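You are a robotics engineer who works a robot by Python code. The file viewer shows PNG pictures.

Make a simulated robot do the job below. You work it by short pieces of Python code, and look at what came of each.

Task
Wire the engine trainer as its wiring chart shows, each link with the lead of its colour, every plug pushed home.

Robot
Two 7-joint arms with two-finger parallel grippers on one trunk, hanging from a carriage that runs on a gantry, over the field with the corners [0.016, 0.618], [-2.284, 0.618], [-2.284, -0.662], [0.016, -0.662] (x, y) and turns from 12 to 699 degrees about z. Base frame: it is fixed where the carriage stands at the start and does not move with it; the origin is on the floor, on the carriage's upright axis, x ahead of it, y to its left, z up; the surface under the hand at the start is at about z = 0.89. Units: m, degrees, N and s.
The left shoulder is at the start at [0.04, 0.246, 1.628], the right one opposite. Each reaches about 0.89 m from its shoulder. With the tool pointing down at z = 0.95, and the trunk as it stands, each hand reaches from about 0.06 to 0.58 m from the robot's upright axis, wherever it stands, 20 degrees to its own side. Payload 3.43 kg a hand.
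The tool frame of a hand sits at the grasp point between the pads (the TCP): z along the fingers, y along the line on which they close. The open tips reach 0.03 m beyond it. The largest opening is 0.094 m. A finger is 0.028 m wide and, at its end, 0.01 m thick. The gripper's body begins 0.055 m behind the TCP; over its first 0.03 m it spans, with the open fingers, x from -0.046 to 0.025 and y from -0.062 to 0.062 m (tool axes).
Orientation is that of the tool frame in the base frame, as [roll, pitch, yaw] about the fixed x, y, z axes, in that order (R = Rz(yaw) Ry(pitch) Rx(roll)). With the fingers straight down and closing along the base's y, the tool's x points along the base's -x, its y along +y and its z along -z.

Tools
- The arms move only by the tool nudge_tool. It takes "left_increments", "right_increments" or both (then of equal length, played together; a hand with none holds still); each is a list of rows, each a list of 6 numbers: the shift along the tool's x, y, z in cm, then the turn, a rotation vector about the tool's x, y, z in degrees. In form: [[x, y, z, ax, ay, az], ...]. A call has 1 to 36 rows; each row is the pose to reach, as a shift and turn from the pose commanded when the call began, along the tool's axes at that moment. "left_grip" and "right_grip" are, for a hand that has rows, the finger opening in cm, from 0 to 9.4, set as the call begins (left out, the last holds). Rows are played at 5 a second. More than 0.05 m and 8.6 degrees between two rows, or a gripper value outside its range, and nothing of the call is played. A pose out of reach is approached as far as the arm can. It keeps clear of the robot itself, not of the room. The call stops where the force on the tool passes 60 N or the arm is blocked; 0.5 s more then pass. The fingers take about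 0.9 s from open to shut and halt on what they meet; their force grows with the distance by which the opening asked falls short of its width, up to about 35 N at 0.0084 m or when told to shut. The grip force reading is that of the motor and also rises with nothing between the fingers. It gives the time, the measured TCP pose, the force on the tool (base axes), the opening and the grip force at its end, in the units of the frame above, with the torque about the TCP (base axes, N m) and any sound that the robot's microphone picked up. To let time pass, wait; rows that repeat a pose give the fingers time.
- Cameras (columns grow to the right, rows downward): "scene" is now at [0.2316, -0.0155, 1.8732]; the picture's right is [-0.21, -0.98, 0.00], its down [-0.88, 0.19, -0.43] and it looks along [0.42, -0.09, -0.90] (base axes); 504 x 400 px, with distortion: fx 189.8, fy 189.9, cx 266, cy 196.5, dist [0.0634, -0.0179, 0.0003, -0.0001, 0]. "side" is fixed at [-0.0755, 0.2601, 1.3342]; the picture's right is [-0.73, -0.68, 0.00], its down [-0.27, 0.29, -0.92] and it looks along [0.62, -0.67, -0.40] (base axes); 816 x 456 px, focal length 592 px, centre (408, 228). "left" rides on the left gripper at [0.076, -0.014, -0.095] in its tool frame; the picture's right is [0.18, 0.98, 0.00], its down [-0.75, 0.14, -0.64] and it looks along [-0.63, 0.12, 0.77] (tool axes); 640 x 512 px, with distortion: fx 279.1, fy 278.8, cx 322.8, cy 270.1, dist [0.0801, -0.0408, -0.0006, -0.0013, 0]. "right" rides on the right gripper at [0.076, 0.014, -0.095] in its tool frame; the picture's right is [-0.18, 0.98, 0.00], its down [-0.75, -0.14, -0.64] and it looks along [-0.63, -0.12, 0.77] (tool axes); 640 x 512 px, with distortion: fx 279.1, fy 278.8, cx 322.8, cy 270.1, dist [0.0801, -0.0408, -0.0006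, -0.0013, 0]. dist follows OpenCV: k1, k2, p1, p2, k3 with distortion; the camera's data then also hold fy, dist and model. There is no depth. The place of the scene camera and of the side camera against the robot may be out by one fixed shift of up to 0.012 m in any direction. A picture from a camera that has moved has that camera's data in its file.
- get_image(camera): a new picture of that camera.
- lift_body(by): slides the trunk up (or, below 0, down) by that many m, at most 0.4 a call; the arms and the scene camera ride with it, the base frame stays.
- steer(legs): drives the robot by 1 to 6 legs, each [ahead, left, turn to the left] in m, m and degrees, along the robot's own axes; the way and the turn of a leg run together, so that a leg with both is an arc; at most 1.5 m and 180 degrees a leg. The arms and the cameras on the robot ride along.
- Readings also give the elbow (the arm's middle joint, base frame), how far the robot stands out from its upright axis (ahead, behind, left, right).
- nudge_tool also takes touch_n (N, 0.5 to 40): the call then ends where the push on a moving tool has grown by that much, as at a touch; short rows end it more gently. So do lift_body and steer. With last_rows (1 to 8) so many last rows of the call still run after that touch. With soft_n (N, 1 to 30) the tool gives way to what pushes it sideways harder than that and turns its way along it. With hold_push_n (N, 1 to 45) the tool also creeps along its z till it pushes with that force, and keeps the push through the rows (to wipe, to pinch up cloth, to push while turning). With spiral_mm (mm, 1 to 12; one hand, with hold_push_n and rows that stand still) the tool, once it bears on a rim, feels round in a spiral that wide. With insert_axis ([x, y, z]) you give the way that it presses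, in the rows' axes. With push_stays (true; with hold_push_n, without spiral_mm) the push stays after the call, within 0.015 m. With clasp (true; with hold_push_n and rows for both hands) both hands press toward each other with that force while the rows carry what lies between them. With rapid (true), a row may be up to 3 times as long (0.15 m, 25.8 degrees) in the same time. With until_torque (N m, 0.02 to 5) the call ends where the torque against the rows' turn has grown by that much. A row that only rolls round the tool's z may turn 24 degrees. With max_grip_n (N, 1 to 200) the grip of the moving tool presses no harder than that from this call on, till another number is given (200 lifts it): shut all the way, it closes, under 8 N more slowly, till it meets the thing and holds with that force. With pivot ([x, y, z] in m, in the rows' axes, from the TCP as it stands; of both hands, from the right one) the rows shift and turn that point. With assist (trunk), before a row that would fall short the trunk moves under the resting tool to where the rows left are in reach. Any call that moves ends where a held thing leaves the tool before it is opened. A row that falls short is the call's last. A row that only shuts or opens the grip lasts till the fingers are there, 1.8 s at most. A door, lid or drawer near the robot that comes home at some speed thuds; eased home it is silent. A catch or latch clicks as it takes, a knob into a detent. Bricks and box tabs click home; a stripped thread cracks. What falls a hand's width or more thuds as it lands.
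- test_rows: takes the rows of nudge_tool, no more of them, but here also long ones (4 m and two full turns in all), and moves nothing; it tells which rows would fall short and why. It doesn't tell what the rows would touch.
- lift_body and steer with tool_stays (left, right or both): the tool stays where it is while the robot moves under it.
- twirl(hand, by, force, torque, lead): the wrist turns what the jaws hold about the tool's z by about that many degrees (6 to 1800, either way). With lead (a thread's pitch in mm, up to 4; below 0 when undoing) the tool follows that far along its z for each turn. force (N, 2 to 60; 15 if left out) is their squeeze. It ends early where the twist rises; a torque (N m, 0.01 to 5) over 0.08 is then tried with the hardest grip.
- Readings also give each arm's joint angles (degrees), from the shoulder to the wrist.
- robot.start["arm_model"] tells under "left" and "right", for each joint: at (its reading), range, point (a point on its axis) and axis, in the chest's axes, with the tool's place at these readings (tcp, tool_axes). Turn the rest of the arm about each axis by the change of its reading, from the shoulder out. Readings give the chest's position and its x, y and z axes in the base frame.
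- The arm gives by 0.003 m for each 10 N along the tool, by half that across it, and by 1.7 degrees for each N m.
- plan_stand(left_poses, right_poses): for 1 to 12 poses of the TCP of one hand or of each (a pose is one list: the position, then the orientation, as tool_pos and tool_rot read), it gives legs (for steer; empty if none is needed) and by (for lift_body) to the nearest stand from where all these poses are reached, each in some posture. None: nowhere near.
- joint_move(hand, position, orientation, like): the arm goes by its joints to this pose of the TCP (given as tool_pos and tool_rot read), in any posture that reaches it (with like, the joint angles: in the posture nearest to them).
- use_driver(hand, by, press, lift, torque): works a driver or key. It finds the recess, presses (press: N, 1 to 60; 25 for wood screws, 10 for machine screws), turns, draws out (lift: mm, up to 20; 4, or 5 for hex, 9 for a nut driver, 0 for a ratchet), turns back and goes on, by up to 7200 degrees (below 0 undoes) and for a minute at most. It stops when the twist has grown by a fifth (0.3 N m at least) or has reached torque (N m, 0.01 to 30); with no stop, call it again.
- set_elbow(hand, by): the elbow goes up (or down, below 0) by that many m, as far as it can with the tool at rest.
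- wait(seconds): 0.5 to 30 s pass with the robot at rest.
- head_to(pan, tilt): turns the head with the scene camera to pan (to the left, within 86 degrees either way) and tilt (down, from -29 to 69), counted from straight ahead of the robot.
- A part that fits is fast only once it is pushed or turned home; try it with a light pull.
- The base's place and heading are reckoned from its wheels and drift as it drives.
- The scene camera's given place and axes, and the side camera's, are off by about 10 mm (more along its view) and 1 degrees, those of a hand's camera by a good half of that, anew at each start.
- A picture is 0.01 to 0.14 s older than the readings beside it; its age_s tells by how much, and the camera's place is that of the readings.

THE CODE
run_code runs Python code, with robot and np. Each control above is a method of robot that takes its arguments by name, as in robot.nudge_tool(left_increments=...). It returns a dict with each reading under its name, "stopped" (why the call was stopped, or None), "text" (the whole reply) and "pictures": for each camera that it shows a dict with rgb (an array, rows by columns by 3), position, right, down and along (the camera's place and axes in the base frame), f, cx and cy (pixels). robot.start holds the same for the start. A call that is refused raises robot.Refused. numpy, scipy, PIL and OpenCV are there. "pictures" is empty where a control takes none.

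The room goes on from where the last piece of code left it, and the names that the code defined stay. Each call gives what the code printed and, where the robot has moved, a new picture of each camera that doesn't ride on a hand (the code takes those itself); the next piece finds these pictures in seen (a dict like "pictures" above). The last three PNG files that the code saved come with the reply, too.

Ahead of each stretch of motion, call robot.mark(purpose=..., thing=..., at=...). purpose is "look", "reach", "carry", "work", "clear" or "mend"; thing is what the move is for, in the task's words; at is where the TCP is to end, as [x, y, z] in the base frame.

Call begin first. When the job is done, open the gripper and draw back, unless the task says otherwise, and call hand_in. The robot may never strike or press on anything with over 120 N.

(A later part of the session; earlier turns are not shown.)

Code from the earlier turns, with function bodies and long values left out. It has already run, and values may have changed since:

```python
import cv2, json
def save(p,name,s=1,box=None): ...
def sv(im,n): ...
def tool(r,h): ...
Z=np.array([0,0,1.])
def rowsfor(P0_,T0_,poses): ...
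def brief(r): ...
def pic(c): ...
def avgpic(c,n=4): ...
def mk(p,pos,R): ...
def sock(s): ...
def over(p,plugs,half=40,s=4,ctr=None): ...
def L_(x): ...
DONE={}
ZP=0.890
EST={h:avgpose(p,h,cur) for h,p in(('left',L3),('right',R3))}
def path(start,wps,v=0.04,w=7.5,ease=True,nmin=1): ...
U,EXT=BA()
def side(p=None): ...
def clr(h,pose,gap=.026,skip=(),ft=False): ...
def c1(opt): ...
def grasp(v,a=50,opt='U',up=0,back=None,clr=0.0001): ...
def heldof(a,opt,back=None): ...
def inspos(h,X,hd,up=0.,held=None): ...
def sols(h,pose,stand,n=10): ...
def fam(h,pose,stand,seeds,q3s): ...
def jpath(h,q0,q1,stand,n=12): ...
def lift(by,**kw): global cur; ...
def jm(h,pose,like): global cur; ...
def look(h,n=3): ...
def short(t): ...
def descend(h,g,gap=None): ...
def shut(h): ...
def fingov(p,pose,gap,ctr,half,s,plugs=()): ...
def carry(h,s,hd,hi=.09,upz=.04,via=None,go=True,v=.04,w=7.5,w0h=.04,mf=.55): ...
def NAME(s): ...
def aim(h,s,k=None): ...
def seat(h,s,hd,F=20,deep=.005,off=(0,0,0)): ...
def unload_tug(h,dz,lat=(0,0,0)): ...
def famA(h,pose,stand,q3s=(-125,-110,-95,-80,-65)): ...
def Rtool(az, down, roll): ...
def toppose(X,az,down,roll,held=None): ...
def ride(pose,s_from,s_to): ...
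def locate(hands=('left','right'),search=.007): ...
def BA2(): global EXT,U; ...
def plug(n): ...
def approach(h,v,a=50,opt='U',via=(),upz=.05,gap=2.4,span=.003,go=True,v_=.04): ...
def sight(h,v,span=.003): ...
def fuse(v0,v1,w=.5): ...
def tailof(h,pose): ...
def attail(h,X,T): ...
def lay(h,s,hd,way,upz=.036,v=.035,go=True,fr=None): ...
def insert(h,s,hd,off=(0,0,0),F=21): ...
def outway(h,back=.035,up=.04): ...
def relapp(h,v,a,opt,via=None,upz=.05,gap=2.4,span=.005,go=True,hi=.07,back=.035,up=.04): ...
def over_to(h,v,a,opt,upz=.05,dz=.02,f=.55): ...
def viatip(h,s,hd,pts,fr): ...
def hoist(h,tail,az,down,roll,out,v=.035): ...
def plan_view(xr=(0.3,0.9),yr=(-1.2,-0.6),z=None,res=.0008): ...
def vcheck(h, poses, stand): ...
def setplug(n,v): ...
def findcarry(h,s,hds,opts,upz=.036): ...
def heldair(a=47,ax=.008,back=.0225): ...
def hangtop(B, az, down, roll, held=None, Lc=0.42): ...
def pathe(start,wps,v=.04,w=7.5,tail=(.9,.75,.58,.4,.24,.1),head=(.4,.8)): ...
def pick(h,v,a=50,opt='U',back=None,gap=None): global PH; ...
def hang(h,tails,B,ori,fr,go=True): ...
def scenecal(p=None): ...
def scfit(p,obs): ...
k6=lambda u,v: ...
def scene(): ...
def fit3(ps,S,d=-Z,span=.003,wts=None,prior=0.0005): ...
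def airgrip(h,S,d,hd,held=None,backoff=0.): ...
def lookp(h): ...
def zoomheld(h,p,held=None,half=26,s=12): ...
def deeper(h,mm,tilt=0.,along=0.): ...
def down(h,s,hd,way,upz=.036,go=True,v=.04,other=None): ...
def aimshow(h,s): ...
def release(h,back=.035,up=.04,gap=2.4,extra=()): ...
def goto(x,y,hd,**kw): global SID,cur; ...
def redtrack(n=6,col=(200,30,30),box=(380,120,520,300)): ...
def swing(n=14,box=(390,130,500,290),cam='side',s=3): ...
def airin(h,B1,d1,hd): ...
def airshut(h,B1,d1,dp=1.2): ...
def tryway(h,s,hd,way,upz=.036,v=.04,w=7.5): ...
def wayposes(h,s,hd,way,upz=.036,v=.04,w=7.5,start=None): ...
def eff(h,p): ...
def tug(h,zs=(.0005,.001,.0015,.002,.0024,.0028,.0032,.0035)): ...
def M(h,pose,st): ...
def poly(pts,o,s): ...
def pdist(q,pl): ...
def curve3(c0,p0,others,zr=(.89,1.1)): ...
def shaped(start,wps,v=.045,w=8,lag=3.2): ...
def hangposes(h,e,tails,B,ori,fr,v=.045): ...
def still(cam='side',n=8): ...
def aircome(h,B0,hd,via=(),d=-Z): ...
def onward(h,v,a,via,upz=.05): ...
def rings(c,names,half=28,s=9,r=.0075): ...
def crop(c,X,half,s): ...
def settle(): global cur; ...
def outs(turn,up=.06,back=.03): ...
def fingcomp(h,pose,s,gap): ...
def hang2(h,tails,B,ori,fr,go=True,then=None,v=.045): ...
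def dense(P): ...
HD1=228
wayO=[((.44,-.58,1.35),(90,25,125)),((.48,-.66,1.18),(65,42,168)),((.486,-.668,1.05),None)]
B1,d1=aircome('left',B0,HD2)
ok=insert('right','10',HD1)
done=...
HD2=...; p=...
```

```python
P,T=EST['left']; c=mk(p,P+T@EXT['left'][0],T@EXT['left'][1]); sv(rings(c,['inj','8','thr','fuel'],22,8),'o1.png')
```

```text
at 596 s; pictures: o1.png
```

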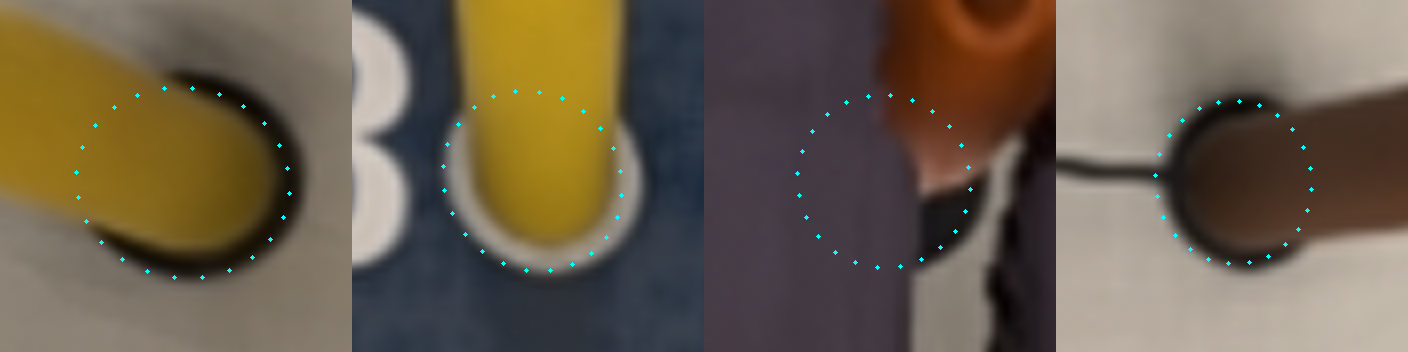

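```python
ok=insert('left','thr',HD2,off=(.0001,-.0009,0)); print(ok)
```

```text
t 597.0 left n 4 stop: None err mm [-0.2  0.8 -0.3] deg 0.2 F [0.7, -0.1, -0.4] gap 0.01 35.6 q [57, 16, -106, 96, -20, -67, -63] []
t 601.5 press: stopped in row 3 (left hand): it sank and bears again, or is held from two sides; the commanded pose is now the measured one F [1.6, -0.2, 0.0] tq [0.01, -0.06, 0.0] gap 0.01 shoulder mm -1.1 {'left_mean force': [-2.21, 0.87, 6.73], 'right_mean force': [-0.11, 0.0, -0.02], 'the left tool went since the first touch': [-0.0009, -0.0004, -0.0065], 'heard': 'snap', 'stopped in row 3 (left hand)': 'it sank and bears again, or is held from two sides; the commanded pose is now the measured one'}
x []
seated: shoulder - socket mm [ 0.4  0.3 -1.6] in tool y -0.35
t 603.4 tug: NO STOP F [3.5, -2.3, 0.0] rose mm 0.2 None None
False
at 603 s; pictures: scene, side
```

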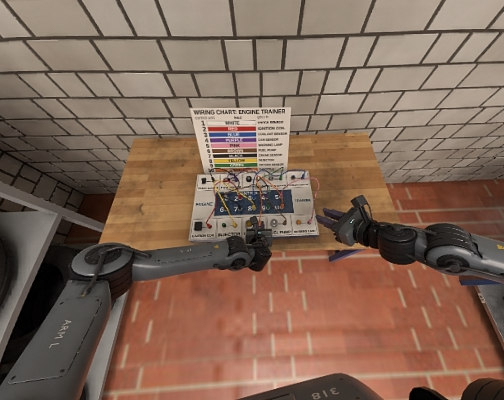

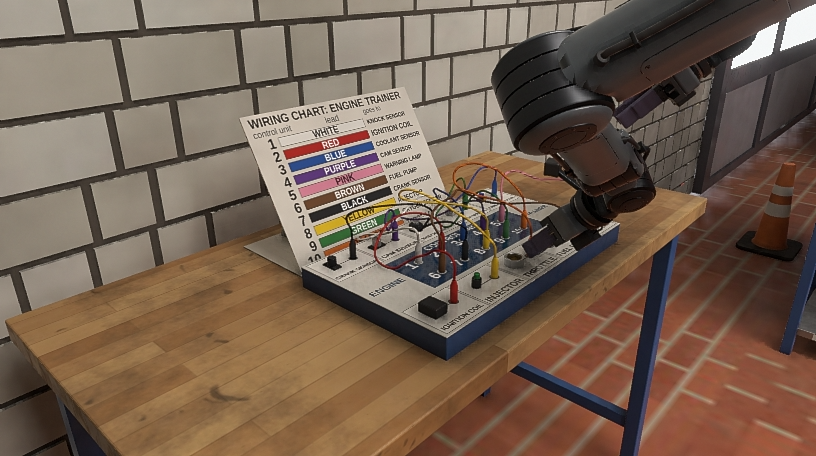

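```python
DONE['thr']='orange'; done=False
for pk in((np.array([.33,-.45,1.14]),Rtool(-15,38,180)),(np.array([.35,-.47,1.12]),Rtool(-15,40,180)),(np.array([.36,-.50,1.10]),Rtool(-15,42,180))):
    if release('left',back=.03,up=.05,gap=2.1,extra=[pk]): done=True; break
cS=side(); cLa=look('left'); cRa=look('right')
save(cS,'s.png',4,(300,120,640,370)); save(cLa,'o1.png',2.4,(40,0,640,300)); save(cRa,'r.png',2.6,(0,0,560,320)); print(DONE)
```

```text
t 607.1 left n 13 stop: None err mm [-1.3 -0.6  2.7] deg 0.4 F [0.0, -0.9, -0.3] gap 0.021 0.0 q [46, 50, -72, 140, -38, -67, -77] []
{'1': 'white', 'knock': 'white', '4': 'purple', 'cam': 'purple', '5': 'pink', 'warn': 'pink', 'oxy': 'green', '9': 'green', '2': 'red', 'ign': 'red', '3': 'blue', 'cool': 'blue', 'crank': 'black', '7': 'black', '6': 'brown', 'fuel': 'brown', 'inj': 'yellow', '8': 'yellow', '10': 'orange', 'thr': 'orange'}
at 607 s; pictures: scene, side, s.png, o1.png, r.png
```

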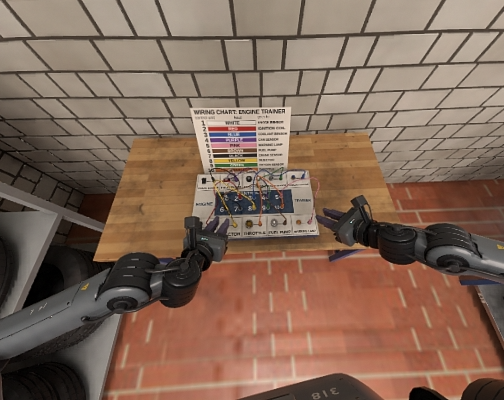

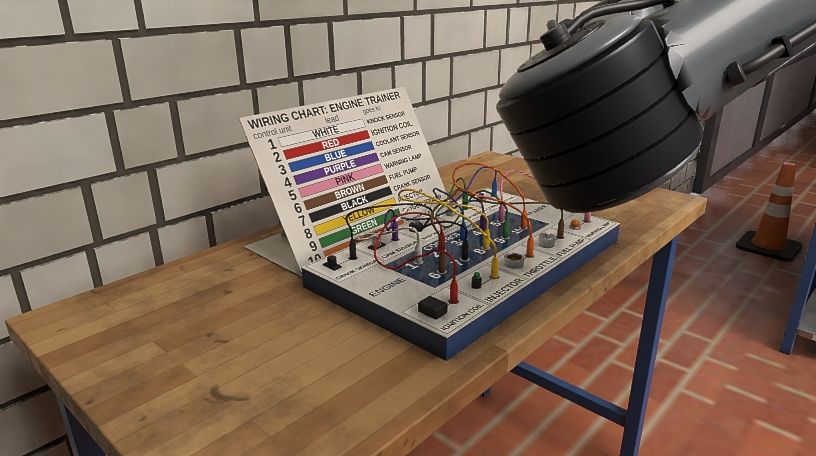

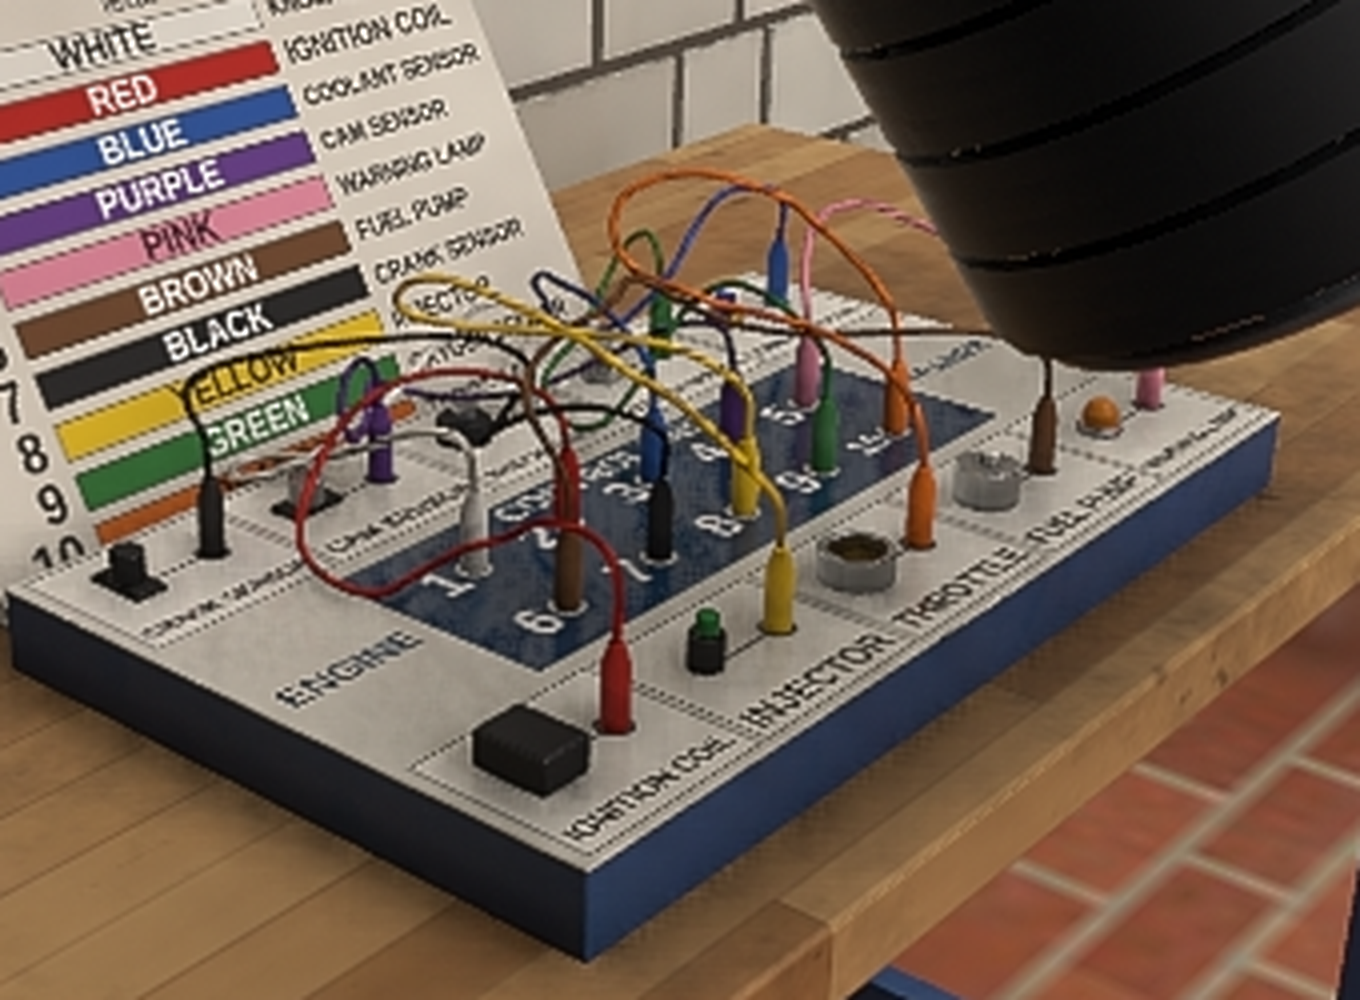

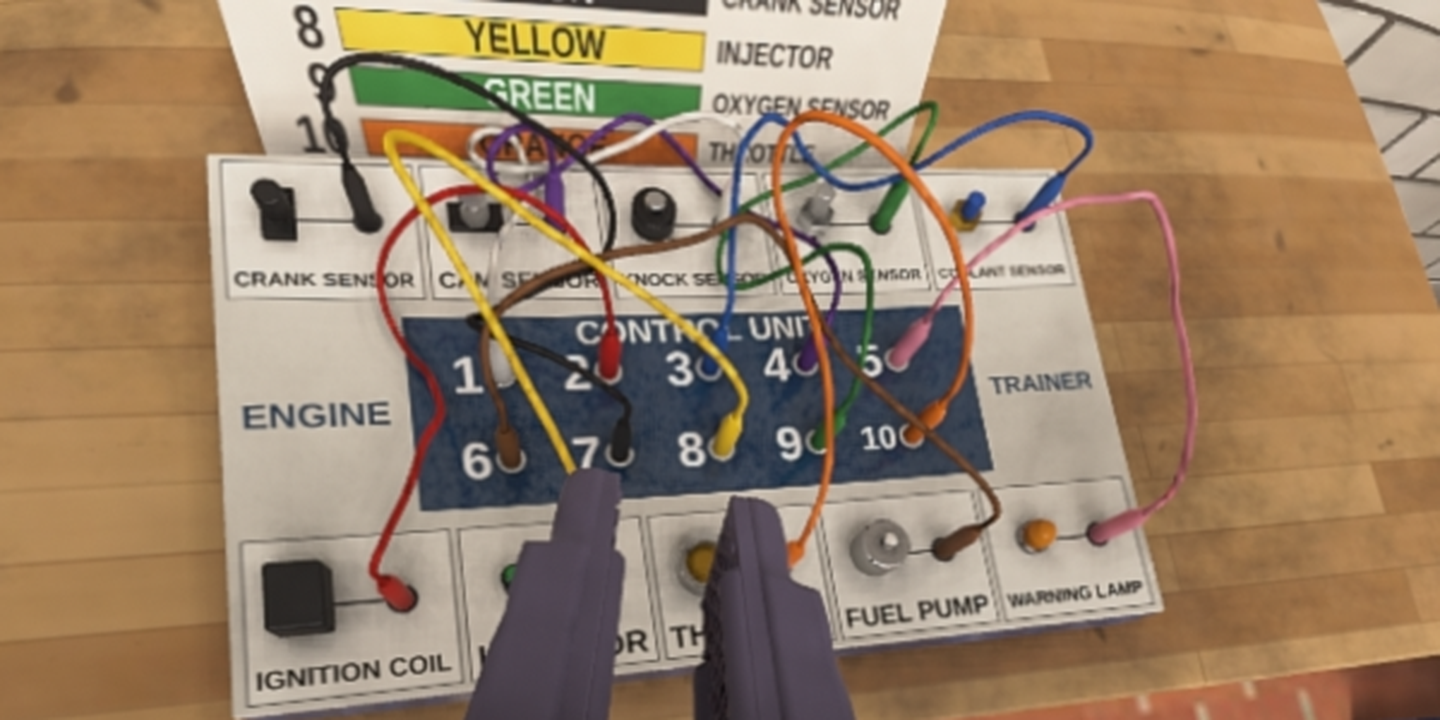

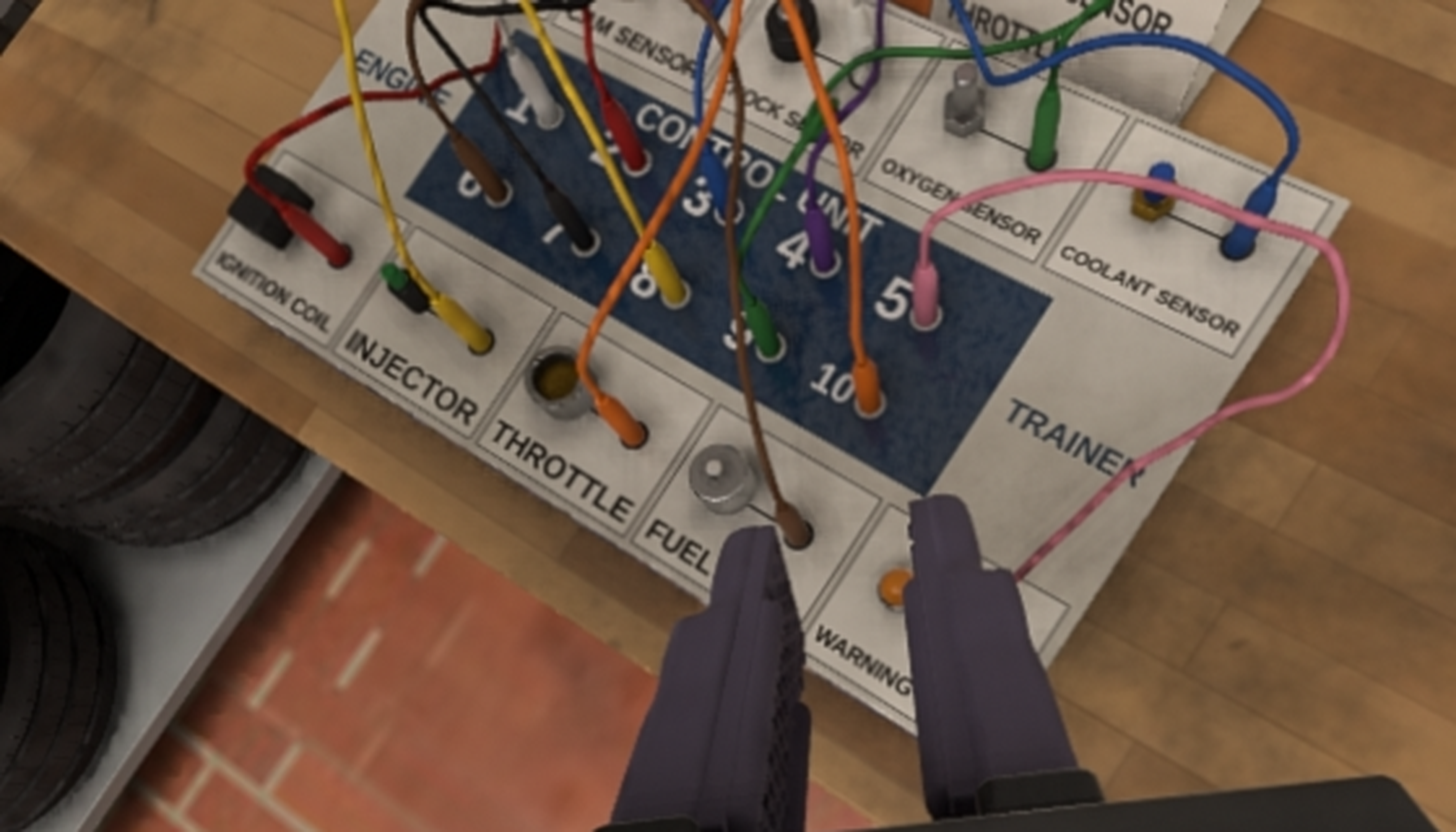

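```python
order=['1','knock','2','ign','3','cool','4','cam','5','warn','6','fuel','7','crank','8','inj','9','oxy','10','thr']
def sheet(c,half,s):
    t=[]
    for n in order:
        X=sock(n).copy(); X[2]=ZP; im=over(c,[(X,-Z)],half,s,X+[0,0,.018]); cv2.putText(im,n,(4,22),0,.7,(255,255,255),2); t.append(im)
    return np.vstack([np.hstack(t[i:i+5]) for i in range(0,20,5)])
cS=side(avgpic('side',6)); sv(sheet(cS,20,7),'s.png'); save(cS,'c.png',4,(230,80,470,290))
```

```text
at 607 s; pictures: s.png, c.png
```

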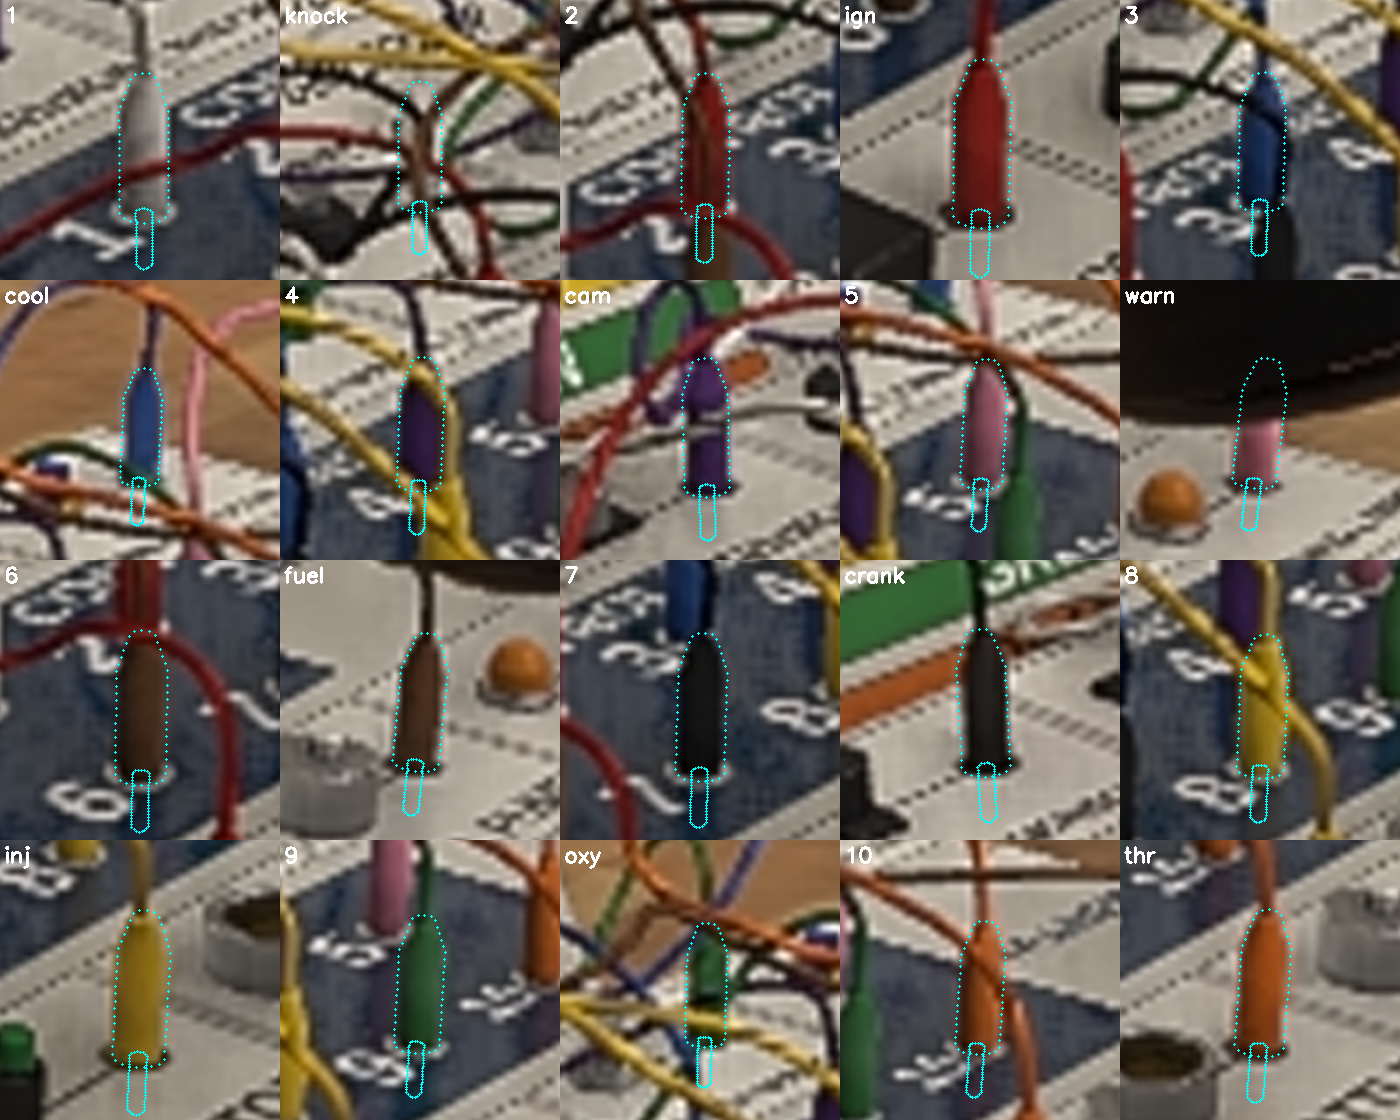

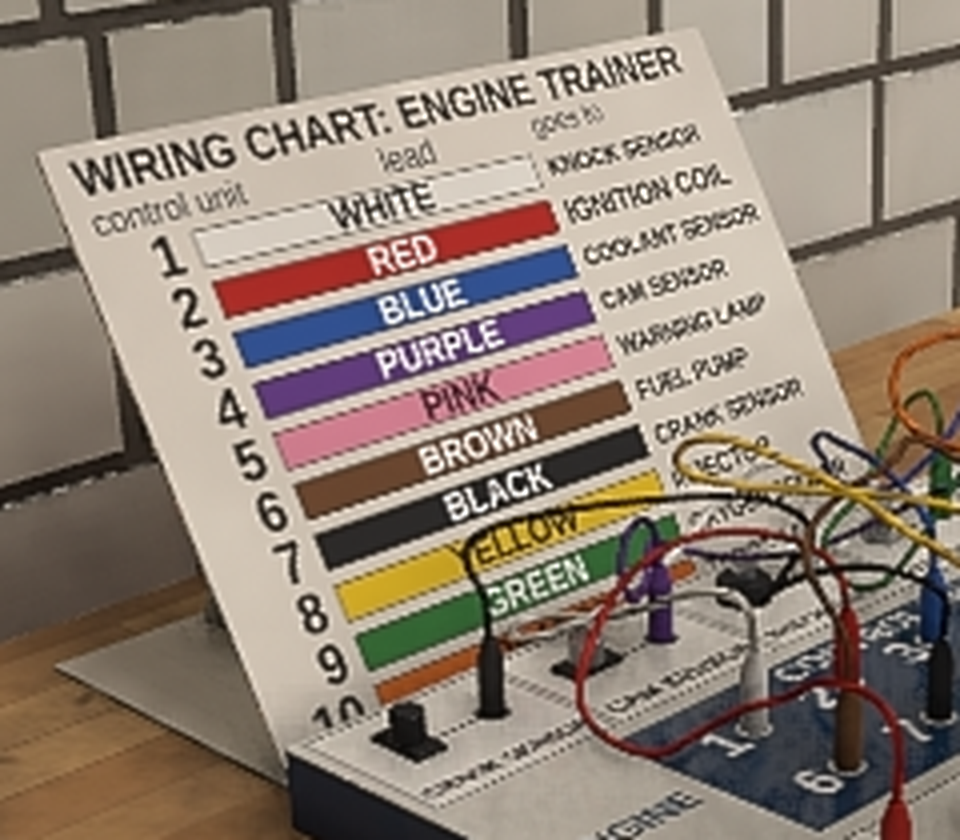

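```python
def kn():
    X=sock('knock').copy(); X[2]=ZP; return [over(look(h),[(X,-Z)],32,8,X+[0,0,.018]) for h in('left','right')]
k0=kn()
tl=(np.array([.30,-.34,1.17]),Rtool(-25,28,180)); tr=(np.array([.35,-.88,1.16]),Rtool(48,28,180))
pl=path(EST['left'],[tl],nmin=6); pr=path(EST['right'],[tr],nmin=len(pl)); pl=path(EST['left'],[tl],nmin=len(pr))
a=dict(left_increments=[L_(r) for r in rowsfor(*EST['left'],pl)],right_increments=[L_(r) for r in rowsfor(*EST['right'],pr)])
t=robot.test_rows(**a)['text']; print(len(pl),t)
if t.startswith('every'):
    robot.mark(purpose='clear',thing='wired engine trainer',at=L_(tl[0]))
    cur=robot.nudge_tool(**a,left_grip=8.,right_grip=8.); brief(cur)
    for h in EST: EST[h]=tool(cur,h)
sv(np.hstack(k0+kn()),'o1.png')
```

```text
6 every row is in reach
t 610.6 stopped: None
  left [0.3093, -0.3794, 1.1599] [-179.9, -58.7, -21.7] F [-0.1, -0.1, 0.3] gap 0.0798 0.1 q [-10.3, -1.7, 17.1, 143.8, -83.3, -50.0, -126.7]
  right [0.3483, -0.8505, 1.1492] [-179.9, -58.2, 45.7] F [-1.0, 0.4, 0.5] gap 0.0798 0.0 q [79.8, 107.5, -114.9, 137.5, -7.2, -0.9, -116.0]
  base [-0.0584, -0.5895, 8.3] [-0.0595, -0.5899, 1.4217]
at 611 s; pictures: scene, side
```

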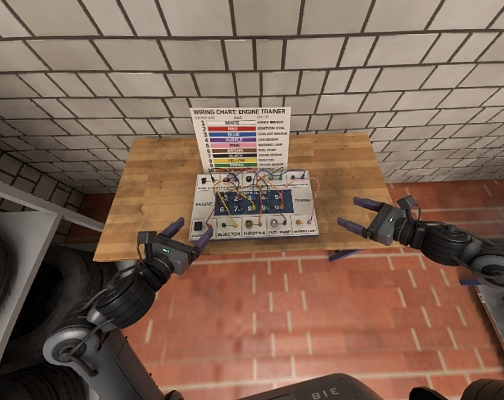

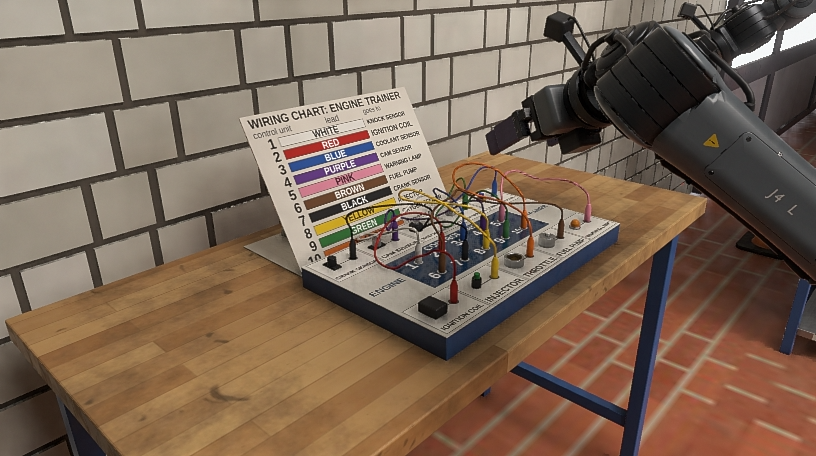

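```python
print([l for l in cur['text'].split('\n') if 'reach' in l or 'heard' in l or 'stop' in l])
k1=kn(); sv(np.hstack(k0+k1),'k1.png')
save(avgpic('left',3),'fl.png',2.5,(60,40,640,330)); save(avgpic('right',3),'fr.png',2.5,(0,40,560,340))
```

```text
['left hand out of reach, approached as far as the arm can: row 4 (row 4: joint 4, 5 at its end (1 is at the shoulder); short by 0.009 m and 1.0 degrees)']
at 611 s; pictures: fl.png, fr.png
```

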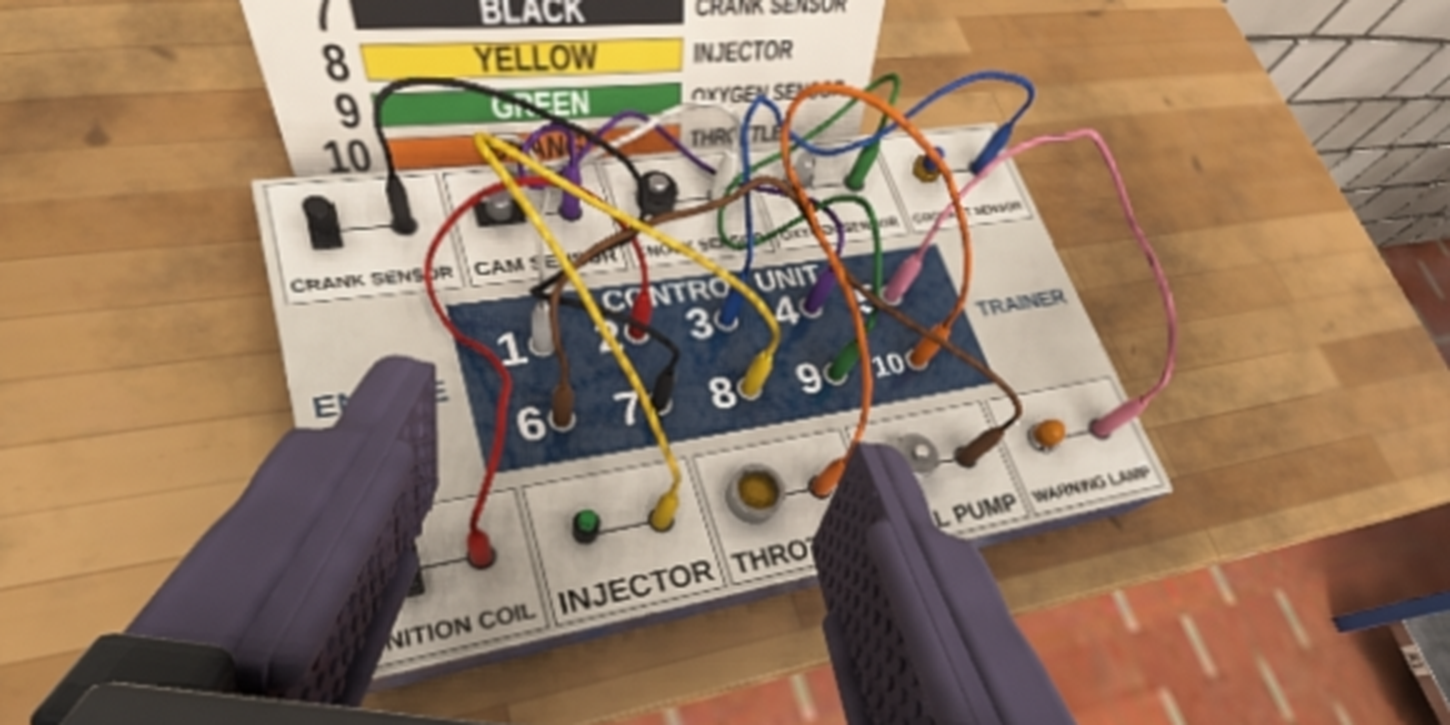

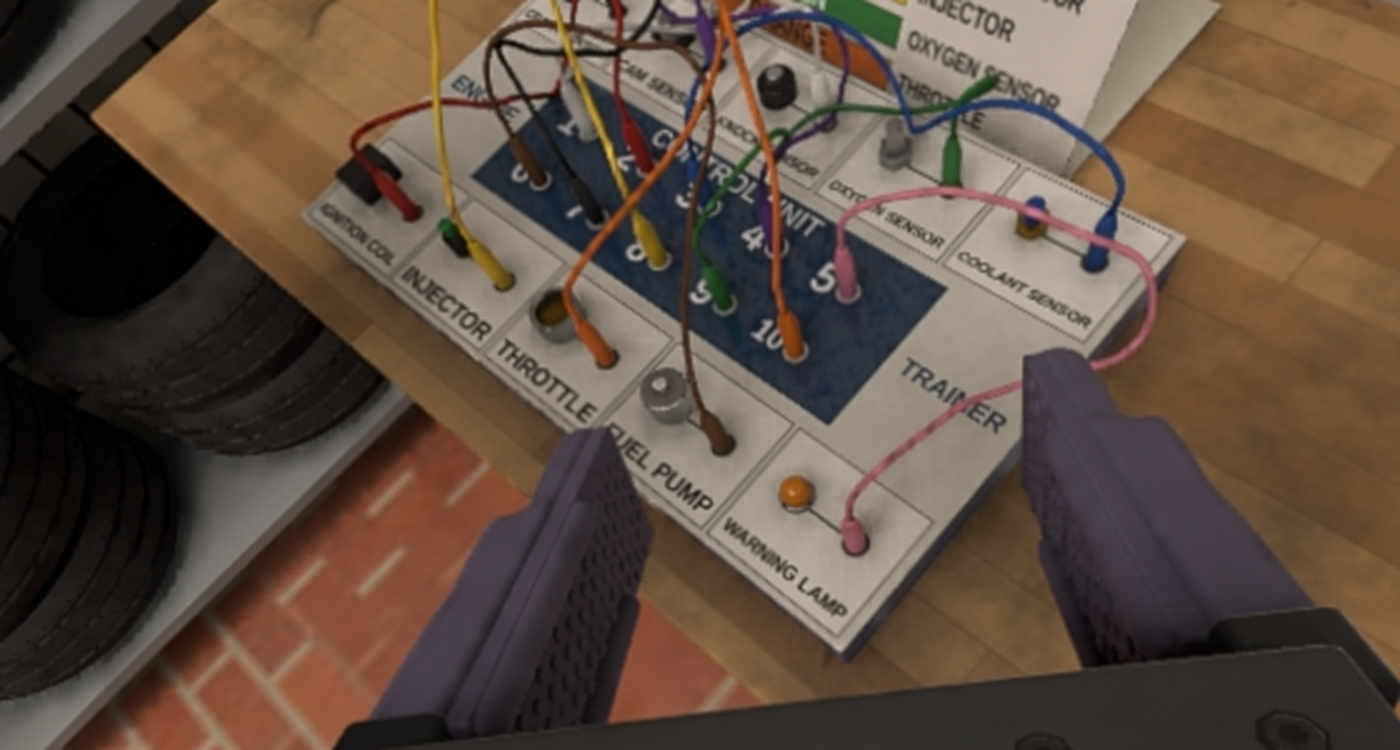

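```python
sv(np.hstack(k1),'k2.png')
```

```text
at 611 s; pictures: k2.png
```

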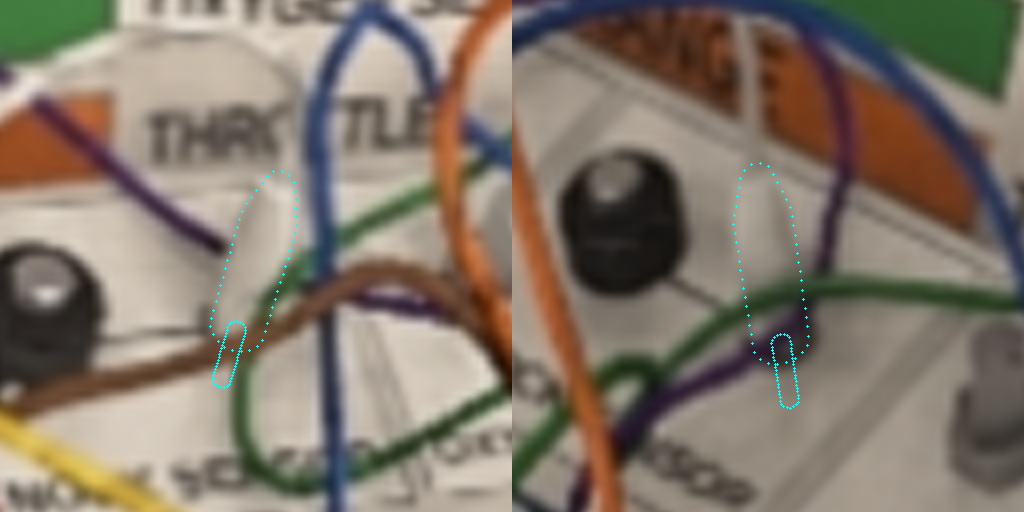

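Request:
hand_in()

```text
Handed in.
```

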